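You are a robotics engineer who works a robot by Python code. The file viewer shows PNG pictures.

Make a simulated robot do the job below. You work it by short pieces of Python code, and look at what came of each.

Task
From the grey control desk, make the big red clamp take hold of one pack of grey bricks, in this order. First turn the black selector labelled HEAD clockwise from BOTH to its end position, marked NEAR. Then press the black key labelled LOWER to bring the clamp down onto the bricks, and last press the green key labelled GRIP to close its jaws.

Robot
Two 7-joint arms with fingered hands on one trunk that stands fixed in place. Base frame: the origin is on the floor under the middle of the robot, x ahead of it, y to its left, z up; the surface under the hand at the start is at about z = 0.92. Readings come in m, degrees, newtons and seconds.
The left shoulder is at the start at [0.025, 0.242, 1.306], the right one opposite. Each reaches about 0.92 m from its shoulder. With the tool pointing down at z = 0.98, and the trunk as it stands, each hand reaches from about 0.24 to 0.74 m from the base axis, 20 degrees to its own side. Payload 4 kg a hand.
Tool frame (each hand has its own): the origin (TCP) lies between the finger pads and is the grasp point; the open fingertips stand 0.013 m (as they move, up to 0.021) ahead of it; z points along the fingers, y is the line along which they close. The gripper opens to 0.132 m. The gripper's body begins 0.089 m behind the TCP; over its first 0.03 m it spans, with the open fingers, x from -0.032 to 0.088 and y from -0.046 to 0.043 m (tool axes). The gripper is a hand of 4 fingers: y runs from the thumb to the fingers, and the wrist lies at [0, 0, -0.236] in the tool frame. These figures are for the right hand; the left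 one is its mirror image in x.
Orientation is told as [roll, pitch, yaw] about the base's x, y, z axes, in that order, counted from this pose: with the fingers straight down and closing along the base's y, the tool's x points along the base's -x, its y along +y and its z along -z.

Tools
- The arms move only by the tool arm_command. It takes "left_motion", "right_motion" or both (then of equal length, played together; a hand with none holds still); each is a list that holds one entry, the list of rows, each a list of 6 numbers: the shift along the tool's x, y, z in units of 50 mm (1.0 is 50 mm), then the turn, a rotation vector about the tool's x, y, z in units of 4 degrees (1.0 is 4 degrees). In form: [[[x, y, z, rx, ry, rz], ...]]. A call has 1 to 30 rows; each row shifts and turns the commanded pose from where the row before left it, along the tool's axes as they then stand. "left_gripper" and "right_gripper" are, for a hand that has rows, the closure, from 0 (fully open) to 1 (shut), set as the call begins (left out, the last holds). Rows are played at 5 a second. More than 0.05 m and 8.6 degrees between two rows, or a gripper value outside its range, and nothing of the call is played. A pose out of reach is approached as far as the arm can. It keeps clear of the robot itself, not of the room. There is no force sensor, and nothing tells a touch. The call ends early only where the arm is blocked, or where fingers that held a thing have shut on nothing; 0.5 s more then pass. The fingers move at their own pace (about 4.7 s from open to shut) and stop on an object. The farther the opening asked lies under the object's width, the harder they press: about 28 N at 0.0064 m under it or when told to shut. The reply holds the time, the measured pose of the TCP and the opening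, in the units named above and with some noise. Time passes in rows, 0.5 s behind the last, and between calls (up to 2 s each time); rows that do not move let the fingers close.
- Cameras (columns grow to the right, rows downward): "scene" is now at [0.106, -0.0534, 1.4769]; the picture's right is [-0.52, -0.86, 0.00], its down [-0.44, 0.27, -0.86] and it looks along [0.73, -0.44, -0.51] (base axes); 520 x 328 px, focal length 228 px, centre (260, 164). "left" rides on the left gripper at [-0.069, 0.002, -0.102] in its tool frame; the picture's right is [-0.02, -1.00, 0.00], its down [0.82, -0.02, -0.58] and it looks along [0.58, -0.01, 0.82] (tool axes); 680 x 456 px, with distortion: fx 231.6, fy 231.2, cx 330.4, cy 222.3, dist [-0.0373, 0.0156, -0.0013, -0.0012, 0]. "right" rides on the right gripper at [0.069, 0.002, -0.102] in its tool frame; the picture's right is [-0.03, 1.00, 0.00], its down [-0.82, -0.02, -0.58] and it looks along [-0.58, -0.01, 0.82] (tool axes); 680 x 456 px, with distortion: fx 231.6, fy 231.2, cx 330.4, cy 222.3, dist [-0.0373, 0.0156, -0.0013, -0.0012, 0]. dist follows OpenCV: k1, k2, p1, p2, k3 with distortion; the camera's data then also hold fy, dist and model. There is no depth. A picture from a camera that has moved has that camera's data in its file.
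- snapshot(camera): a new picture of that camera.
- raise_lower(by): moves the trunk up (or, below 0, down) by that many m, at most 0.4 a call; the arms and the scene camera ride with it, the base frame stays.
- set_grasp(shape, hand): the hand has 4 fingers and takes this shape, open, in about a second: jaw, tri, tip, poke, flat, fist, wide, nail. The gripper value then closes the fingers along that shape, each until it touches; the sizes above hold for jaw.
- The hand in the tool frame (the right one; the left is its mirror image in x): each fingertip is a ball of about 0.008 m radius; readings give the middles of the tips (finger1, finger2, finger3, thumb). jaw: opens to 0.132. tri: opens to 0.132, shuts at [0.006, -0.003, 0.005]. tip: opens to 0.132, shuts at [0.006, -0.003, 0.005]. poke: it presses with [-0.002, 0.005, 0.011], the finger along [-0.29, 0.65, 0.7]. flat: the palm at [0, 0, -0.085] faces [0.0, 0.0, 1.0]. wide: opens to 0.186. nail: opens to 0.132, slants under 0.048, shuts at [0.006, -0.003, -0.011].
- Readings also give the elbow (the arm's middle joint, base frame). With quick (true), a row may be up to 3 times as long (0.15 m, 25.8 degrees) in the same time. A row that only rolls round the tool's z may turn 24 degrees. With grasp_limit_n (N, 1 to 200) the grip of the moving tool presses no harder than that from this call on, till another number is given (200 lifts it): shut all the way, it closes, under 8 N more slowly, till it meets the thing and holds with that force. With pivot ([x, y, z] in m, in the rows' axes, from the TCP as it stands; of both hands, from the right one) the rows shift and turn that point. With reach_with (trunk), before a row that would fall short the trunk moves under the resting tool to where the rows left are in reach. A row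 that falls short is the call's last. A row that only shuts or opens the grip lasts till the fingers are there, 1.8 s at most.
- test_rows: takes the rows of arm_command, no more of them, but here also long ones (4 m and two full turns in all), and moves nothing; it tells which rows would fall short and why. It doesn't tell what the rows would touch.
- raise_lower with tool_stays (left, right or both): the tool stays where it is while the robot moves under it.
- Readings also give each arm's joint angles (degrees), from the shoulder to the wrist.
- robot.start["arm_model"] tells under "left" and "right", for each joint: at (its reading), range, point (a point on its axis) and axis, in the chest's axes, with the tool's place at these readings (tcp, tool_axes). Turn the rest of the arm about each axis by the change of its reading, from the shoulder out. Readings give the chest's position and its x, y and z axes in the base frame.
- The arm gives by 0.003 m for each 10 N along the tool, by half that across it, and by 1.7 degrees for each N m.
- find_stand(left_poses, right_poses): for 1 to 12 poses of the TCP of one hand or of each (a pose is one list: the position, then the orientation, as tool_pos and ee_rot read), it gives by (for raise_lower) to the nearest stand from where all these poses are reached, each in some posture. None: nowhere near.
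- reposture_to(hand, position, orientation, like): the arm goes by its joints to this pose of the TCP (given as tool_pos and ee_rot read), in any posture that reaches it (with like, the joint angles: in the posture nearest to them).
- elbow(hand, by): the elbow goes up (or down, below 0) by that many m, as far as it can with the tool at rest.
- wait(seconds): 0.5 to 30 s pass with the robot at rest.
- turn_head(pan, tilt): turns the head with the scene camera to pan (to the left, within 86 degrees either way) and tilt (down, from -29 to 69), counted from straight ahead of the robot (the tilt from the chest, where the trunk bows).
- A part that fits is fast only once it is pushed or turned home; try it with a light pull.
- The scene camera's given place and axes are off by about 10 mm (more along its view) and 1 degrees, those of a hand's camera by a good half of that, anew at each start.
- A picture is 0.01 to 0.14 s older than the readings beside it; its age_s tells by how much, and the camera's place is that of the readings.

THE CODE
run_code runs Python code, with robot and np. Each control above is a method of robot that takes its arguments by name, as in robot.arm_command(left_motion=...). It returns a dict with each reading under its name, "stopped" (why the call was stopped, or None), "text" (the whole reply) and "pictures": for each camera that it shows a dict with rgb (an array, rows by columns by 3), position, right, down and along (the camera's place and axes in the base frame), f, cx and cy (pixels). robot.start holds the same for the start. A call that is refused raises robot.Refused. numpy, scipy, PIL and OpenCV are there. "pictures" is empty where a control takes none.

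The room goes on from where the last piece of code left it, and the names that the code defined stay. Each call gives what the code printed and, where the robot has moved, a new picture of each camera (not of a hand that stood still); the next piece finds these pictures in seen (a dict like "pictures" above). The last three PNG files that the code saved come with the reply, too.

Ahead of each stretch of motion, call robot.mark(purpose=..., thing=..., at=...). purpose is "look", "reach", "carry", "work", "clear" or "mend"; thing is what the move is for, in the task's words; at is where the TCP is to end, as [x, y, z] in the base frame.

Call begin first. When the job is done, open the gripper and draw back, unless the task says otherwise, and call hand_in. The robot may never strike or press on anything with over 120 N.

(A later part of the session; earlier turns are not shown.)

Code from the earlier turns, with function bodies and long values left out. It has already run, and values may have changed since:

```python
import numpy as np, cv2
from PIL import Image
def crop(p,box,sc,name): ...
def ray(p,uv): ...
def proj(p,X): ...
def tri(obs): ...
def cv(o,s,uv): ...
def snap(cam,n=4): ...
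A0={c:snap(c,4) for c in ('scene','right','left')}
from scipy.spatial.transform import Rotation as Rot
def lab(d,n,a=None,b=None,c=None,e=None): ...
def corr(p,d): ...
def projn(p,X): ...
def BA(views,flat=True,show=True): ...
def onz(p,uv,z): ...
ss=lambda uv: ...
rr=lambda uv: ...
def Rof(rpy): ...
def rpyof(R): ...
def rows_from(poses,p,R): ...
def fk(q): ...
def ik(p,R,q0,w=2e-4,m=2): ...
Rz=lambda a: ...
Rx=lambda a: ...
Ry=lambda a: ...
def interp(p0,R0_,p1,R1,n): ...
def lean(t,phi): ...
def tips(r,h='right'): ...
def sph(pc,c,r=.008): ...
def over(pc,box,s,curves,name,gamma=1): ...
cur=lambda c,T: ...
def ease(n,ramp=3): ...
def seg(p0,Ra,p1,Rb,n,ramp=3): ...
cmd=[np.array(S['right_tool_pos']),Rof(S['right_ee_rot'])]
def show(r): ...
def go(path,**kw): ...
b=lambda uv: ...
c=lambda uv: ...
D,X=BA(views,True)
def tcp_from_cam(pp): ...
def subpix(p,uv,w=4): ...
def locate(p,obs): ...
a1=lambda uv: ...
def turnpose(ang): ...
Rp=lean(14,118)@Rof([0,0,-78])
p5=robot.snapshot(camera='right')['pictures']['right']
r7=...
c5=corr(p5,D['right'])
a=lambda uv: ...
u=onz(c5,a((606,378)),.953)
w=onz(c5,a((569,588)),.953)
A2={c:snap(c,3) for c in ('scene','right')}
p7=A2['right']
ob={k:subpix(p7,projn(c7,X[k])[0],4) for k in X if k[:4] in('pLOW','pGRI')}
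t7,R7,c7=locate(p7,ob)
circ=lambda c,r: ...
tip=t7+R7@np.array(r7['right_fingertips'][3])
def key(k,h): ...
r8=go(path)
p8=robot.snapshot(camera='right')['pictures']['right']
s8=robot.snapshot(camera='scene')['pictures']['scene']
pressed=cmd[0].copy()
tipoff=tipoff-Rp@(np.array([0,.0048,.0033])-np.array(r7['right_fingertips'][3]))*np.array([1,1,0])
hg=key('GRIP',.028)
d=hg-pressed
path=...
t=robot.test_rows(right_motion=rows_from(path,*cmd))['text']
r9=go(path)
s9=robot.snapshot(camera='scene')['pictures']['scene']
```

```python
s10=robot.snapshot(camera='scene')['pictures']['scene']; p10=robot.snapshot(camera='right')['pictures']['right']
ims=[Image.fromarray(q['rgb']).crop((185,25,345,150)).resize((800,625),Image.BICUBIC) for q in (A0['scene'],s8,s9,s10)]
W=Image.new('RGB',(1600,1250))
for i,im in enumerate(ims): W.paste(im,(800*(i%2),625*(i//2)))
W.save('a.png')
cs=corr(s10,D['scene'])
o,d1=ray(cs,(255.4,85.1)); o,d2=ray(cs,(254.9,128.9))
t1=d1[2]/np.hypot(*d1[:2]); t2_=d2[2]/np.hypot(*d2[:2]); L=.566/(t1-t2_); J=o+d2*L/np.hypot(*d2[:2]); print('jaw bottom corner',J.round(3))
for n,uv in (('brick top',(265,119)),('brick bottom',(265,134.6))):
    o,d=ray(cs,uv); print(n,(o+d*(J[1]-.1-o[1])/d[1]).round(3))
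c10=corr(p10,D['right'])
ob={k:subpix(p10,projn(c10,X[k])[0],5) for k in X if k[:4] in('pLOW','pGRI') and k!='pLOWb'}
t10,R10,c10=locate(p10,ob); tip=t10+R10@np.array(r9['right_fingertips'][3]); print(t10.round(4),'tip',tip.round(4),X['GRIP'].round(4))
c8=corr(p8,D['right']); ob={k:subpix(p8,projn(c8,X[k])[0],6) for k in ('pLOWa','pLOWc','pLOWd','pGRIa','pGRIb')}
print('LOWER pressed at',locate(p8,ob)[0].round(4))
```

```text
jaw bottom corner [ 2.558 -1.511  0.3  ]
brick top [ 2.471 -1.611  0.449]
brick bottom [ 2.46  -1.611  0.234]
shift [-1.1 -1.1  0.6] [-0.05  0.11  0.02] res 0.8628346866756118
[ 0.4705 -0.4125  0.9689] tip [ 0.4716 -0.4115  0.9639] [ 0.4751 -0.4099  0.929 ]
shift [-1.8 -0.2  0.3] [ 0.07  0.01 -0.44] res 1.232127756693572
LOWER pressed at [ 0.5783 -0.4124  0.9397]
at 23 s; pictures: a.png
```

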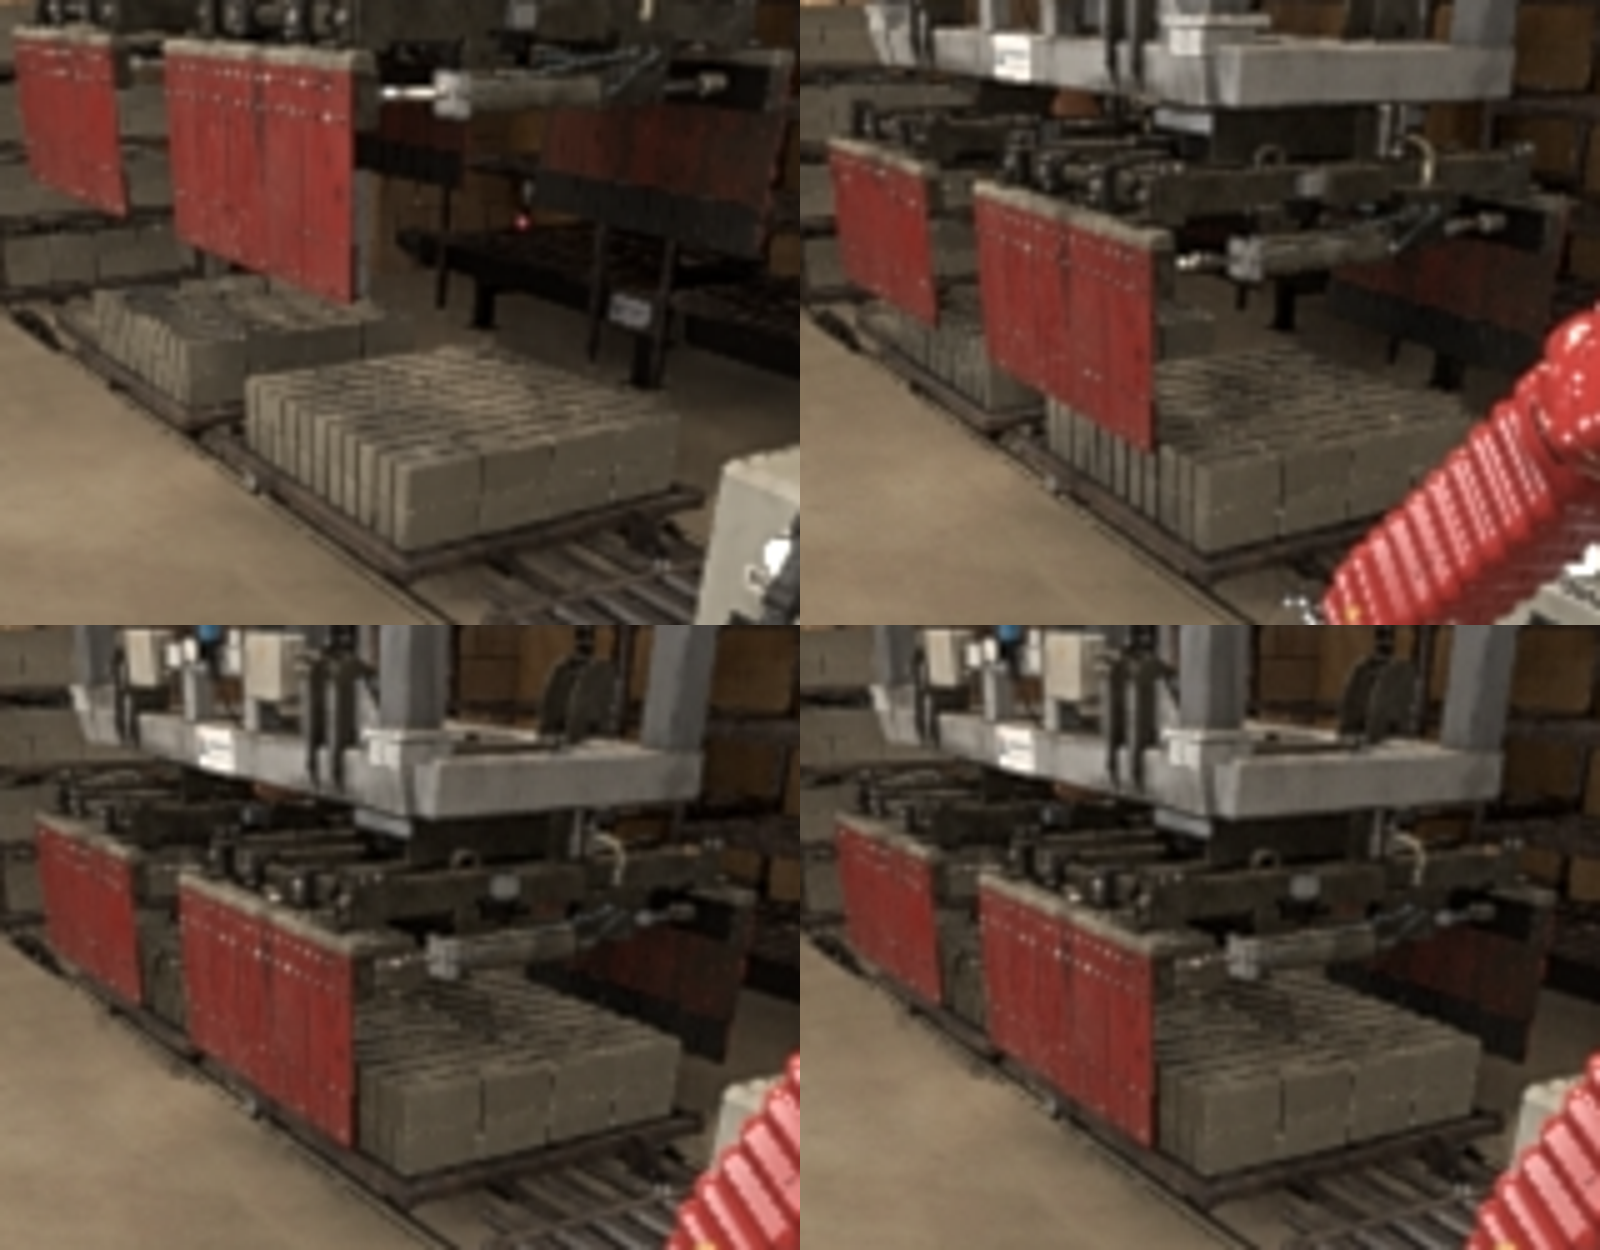

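```python
gx=cmd[0][:2]+np.array([.001,.0015])
path=[(np.r_[gx,z],Rp) for z in (.958,.948,.941,.936,.932)]
t=robot.test_rows(right_motion=rows_from(path,*cmd))['text']; print(t)
robot.mark(purpose='work',thing='green key labelled GRIP',at=path[-1][0].tolist())
r11=go(path)
```

```text
every row is in reach
right fingertips at the last pose, as now bent (base frame): [[0.473, -0.393, 0.97], [0.48, -0.429, 0.967], [0.459, -0.433, 0.962], [0.474, -0.409, 0.929]]
stopped None
clock 24.6
right_tool_pos [0.4726, -0.4094, 0.9402]
right_ee_rot [13.5, 3.7, -77.6]
right_finger_gap 0.0001
right_fingertips [[0.0182, 0.011, -0.0334], [-0.018, 0.0104, -0.0329], [-0.0179, -0.0112, -0.0332], [-0.0002, 0.0053, 0.003]]
right_joint angles [-50.6, 145.3, -4.8, 105.2, -25.2, 10.7, 160.3]
right_elbow [0.267, -0.4447, 1.463]
chest position [0.0046, -0.0, 1.3054]
cmd [ 0.475  -0.4095  0.932 ] [ 13.5   3.8 -77.5]
at 25 s; pictures: scene, right
```

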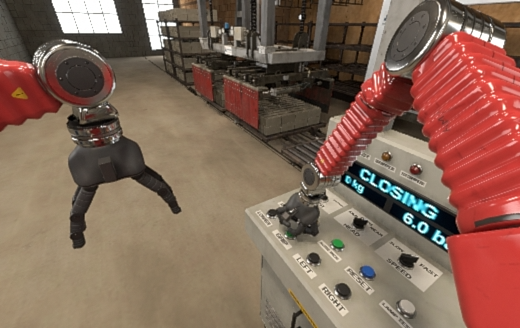

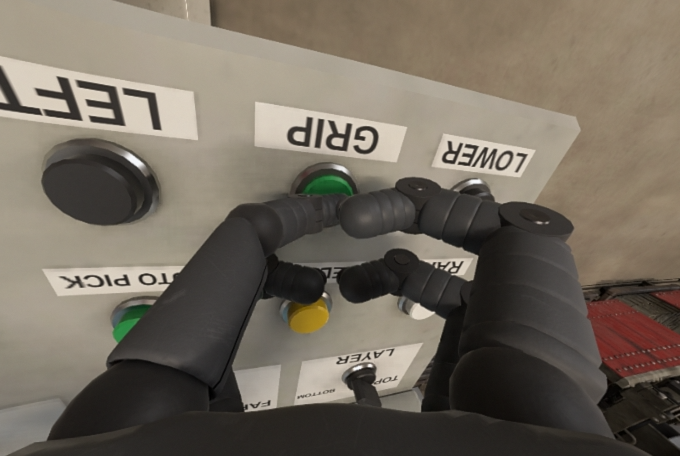

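```python
end=np.array([.45,-.46,1.16]); Re=Rof([0,0,-45])
p_=cmd[0].copy()
path=[(p_+[0,0,.010],Rp),(p_+[0,0,.028],Rp)]
rv=Rot.from_matrix(Rp.T@Re).as_rotvec()
path+=[(path[1][0]+(end-path[1][0])*u,Rp@Rot.from_rotvec(rv*u).as_matrix()) for u in (.13,.28,.44,.60,.75,.87,.96,1)]
t=robot.test_rows(right_motion=rows_from(path,*cmd))['text']; print(t)
assert t.startswith('every')
robot.mark(purpose='clear',thing='green key labelled GRIP',at=end.tolist())
r12=go(path)
r13=robot.set_grasp(shape='jaw',hand='right'); show(r13)
```

```text
every row is in reach
right fingertips at the last pose, as now bent (base frame): [[0.444, -0.438, 1.195], [0.469, -0.465, 1.195], [0.453, -0.48, 1.195], [0.45, -0.458, 1.157]]
stopped None
clock 28.7
right_tool_pos [0.4493, -0.4604, 1.1632]
right_ee_rot [-0.1, -0.2, -45.0]
right_finger_gap 0.0001
right_fingertips [[0.0182, 0.011, -0.0334], [-0.018, 0.0104, -0.0329], [-0.0179, -0.0112, -0.0332], [-0.0002, 0.0001, 0.0056]]
right_joint angles [-20.7, 135.8, 2.5, 100.0, -48.3, 63.0, 145.0]
right_elbow [0.1471, -0.4863, 1.5339]
chest position [0.0058, 0.0005, 1.3071]
cmd [ 0.45 -0.46  1.16] [  0.   0. -45.]
stopped None
clock 29.6
right_tool_pos [0.4493, -0.4601, 1.1631]
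right_ee_rot [-0.1, -0.2, -45.1]
right_finger_gap 0.1272
right_fingertips [[0.0179, 0.0727, 0.0051], [-0.0177, 0.0721, 0.0057], [-0.018, -0.072, 0.0051], [0.0168, -0.0725, 0.0063]]
right_joint angles [-20.7, 135.8, 2.5, 100.0, -48.2, 63.0, 145.0]
right_elbow [0.1471, -0.4863, 1.5339]
chest position [0.0058, 0.0006, 1.3071]
at 30 s; pictures: scene, right
```

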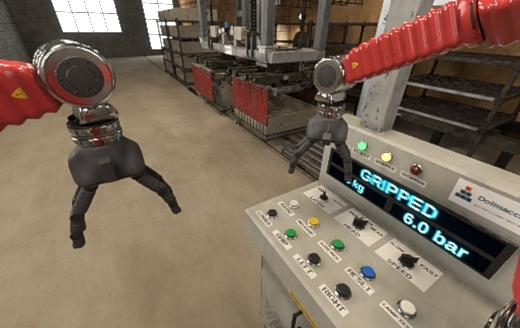

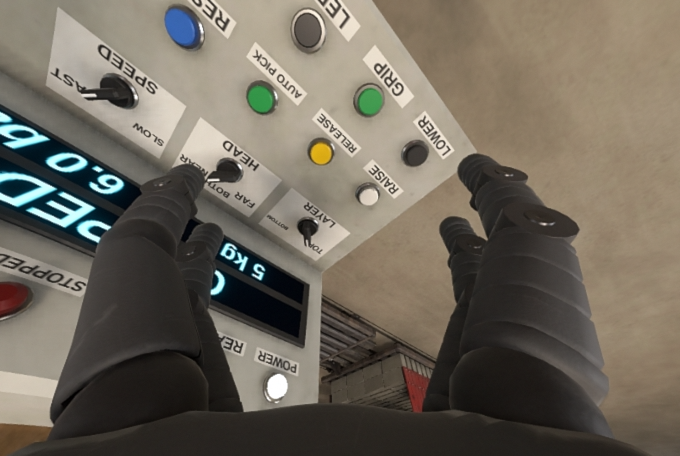

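```python
F={c:snap(c,3) for c in ('scene','right')}
ims=[Image.fromarray(q['rgb']).crop((185,25,345,150)).resize((800,625),Image.BICUBIC) for q in (s10,F['scene'])]
W=Image.new('RGB',(1600,625))
for i,im in enumerate(ims): W.paste(im,(800*i,0))
W.save('a.png')
cf=corr(F['right'],D['right'])
ln=lambda x,an:(cf,np.array([[x,-.6255,.953],[x-.035*np.sin(np.radians(an)),-.6255-.035*np.cos(np.radians(an)),.953]]),'red')
over(F['right'],(50,50,370,280),4,[ln(.3892,45),ln(.2295,45),ln(.549,-45)],'b.png')
```

```text
scene [1.38777878e-17 0.00000000e+00 0.00000000e+00] [1.11022302e-16 5.55111512e-17 0.00000000e+00]
right [0. 0. 0.] [0.00000000e+00 0.00000000e+00 1.11022302e-16]
at 30 s; pictures: a.png, b.png
```

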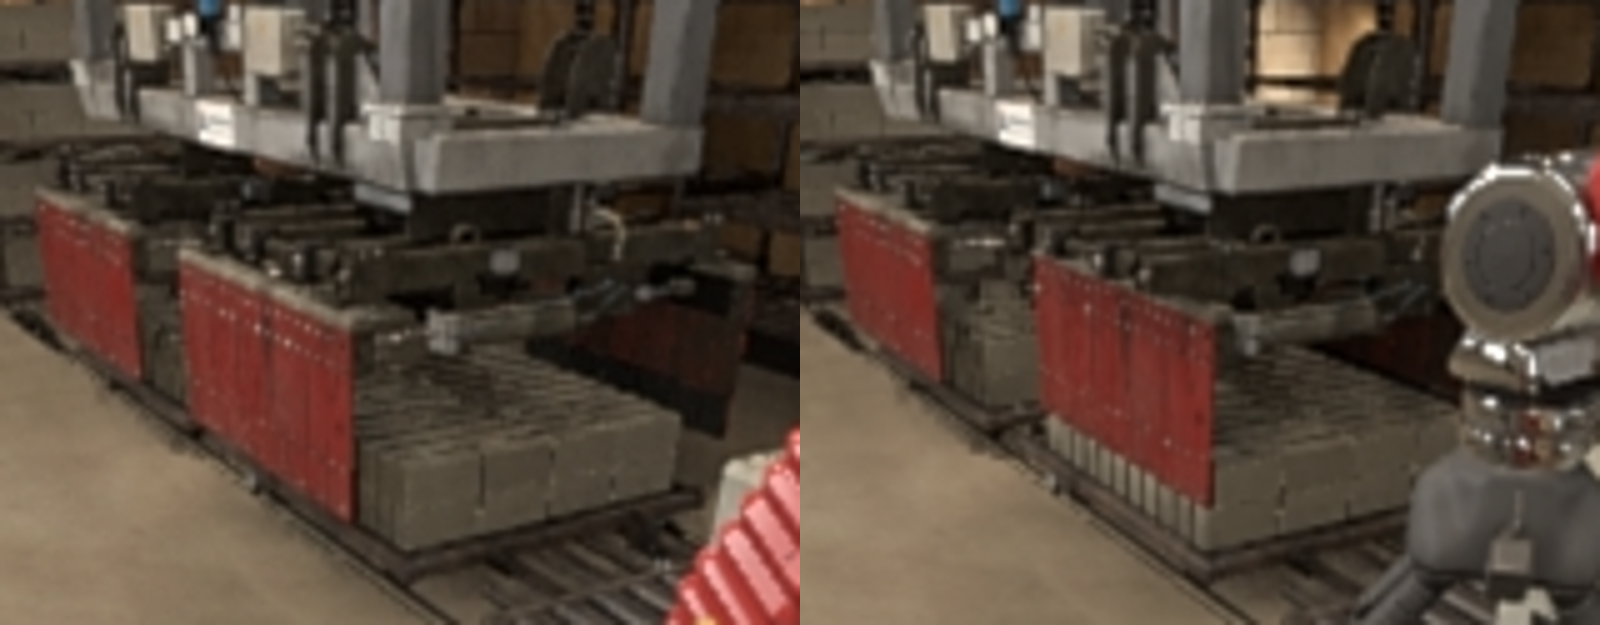

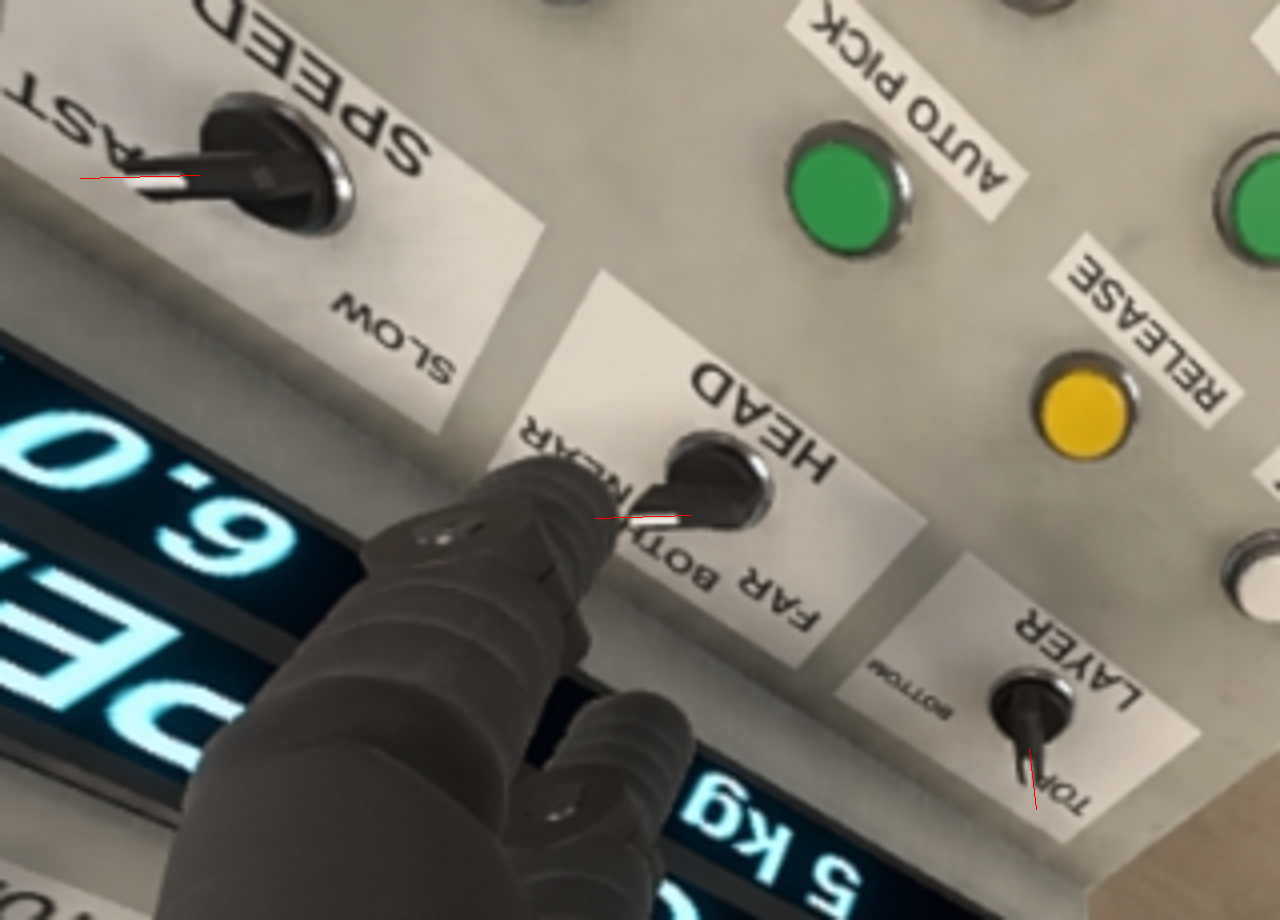

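Request:
hand_in()

```text
Handed in.
```

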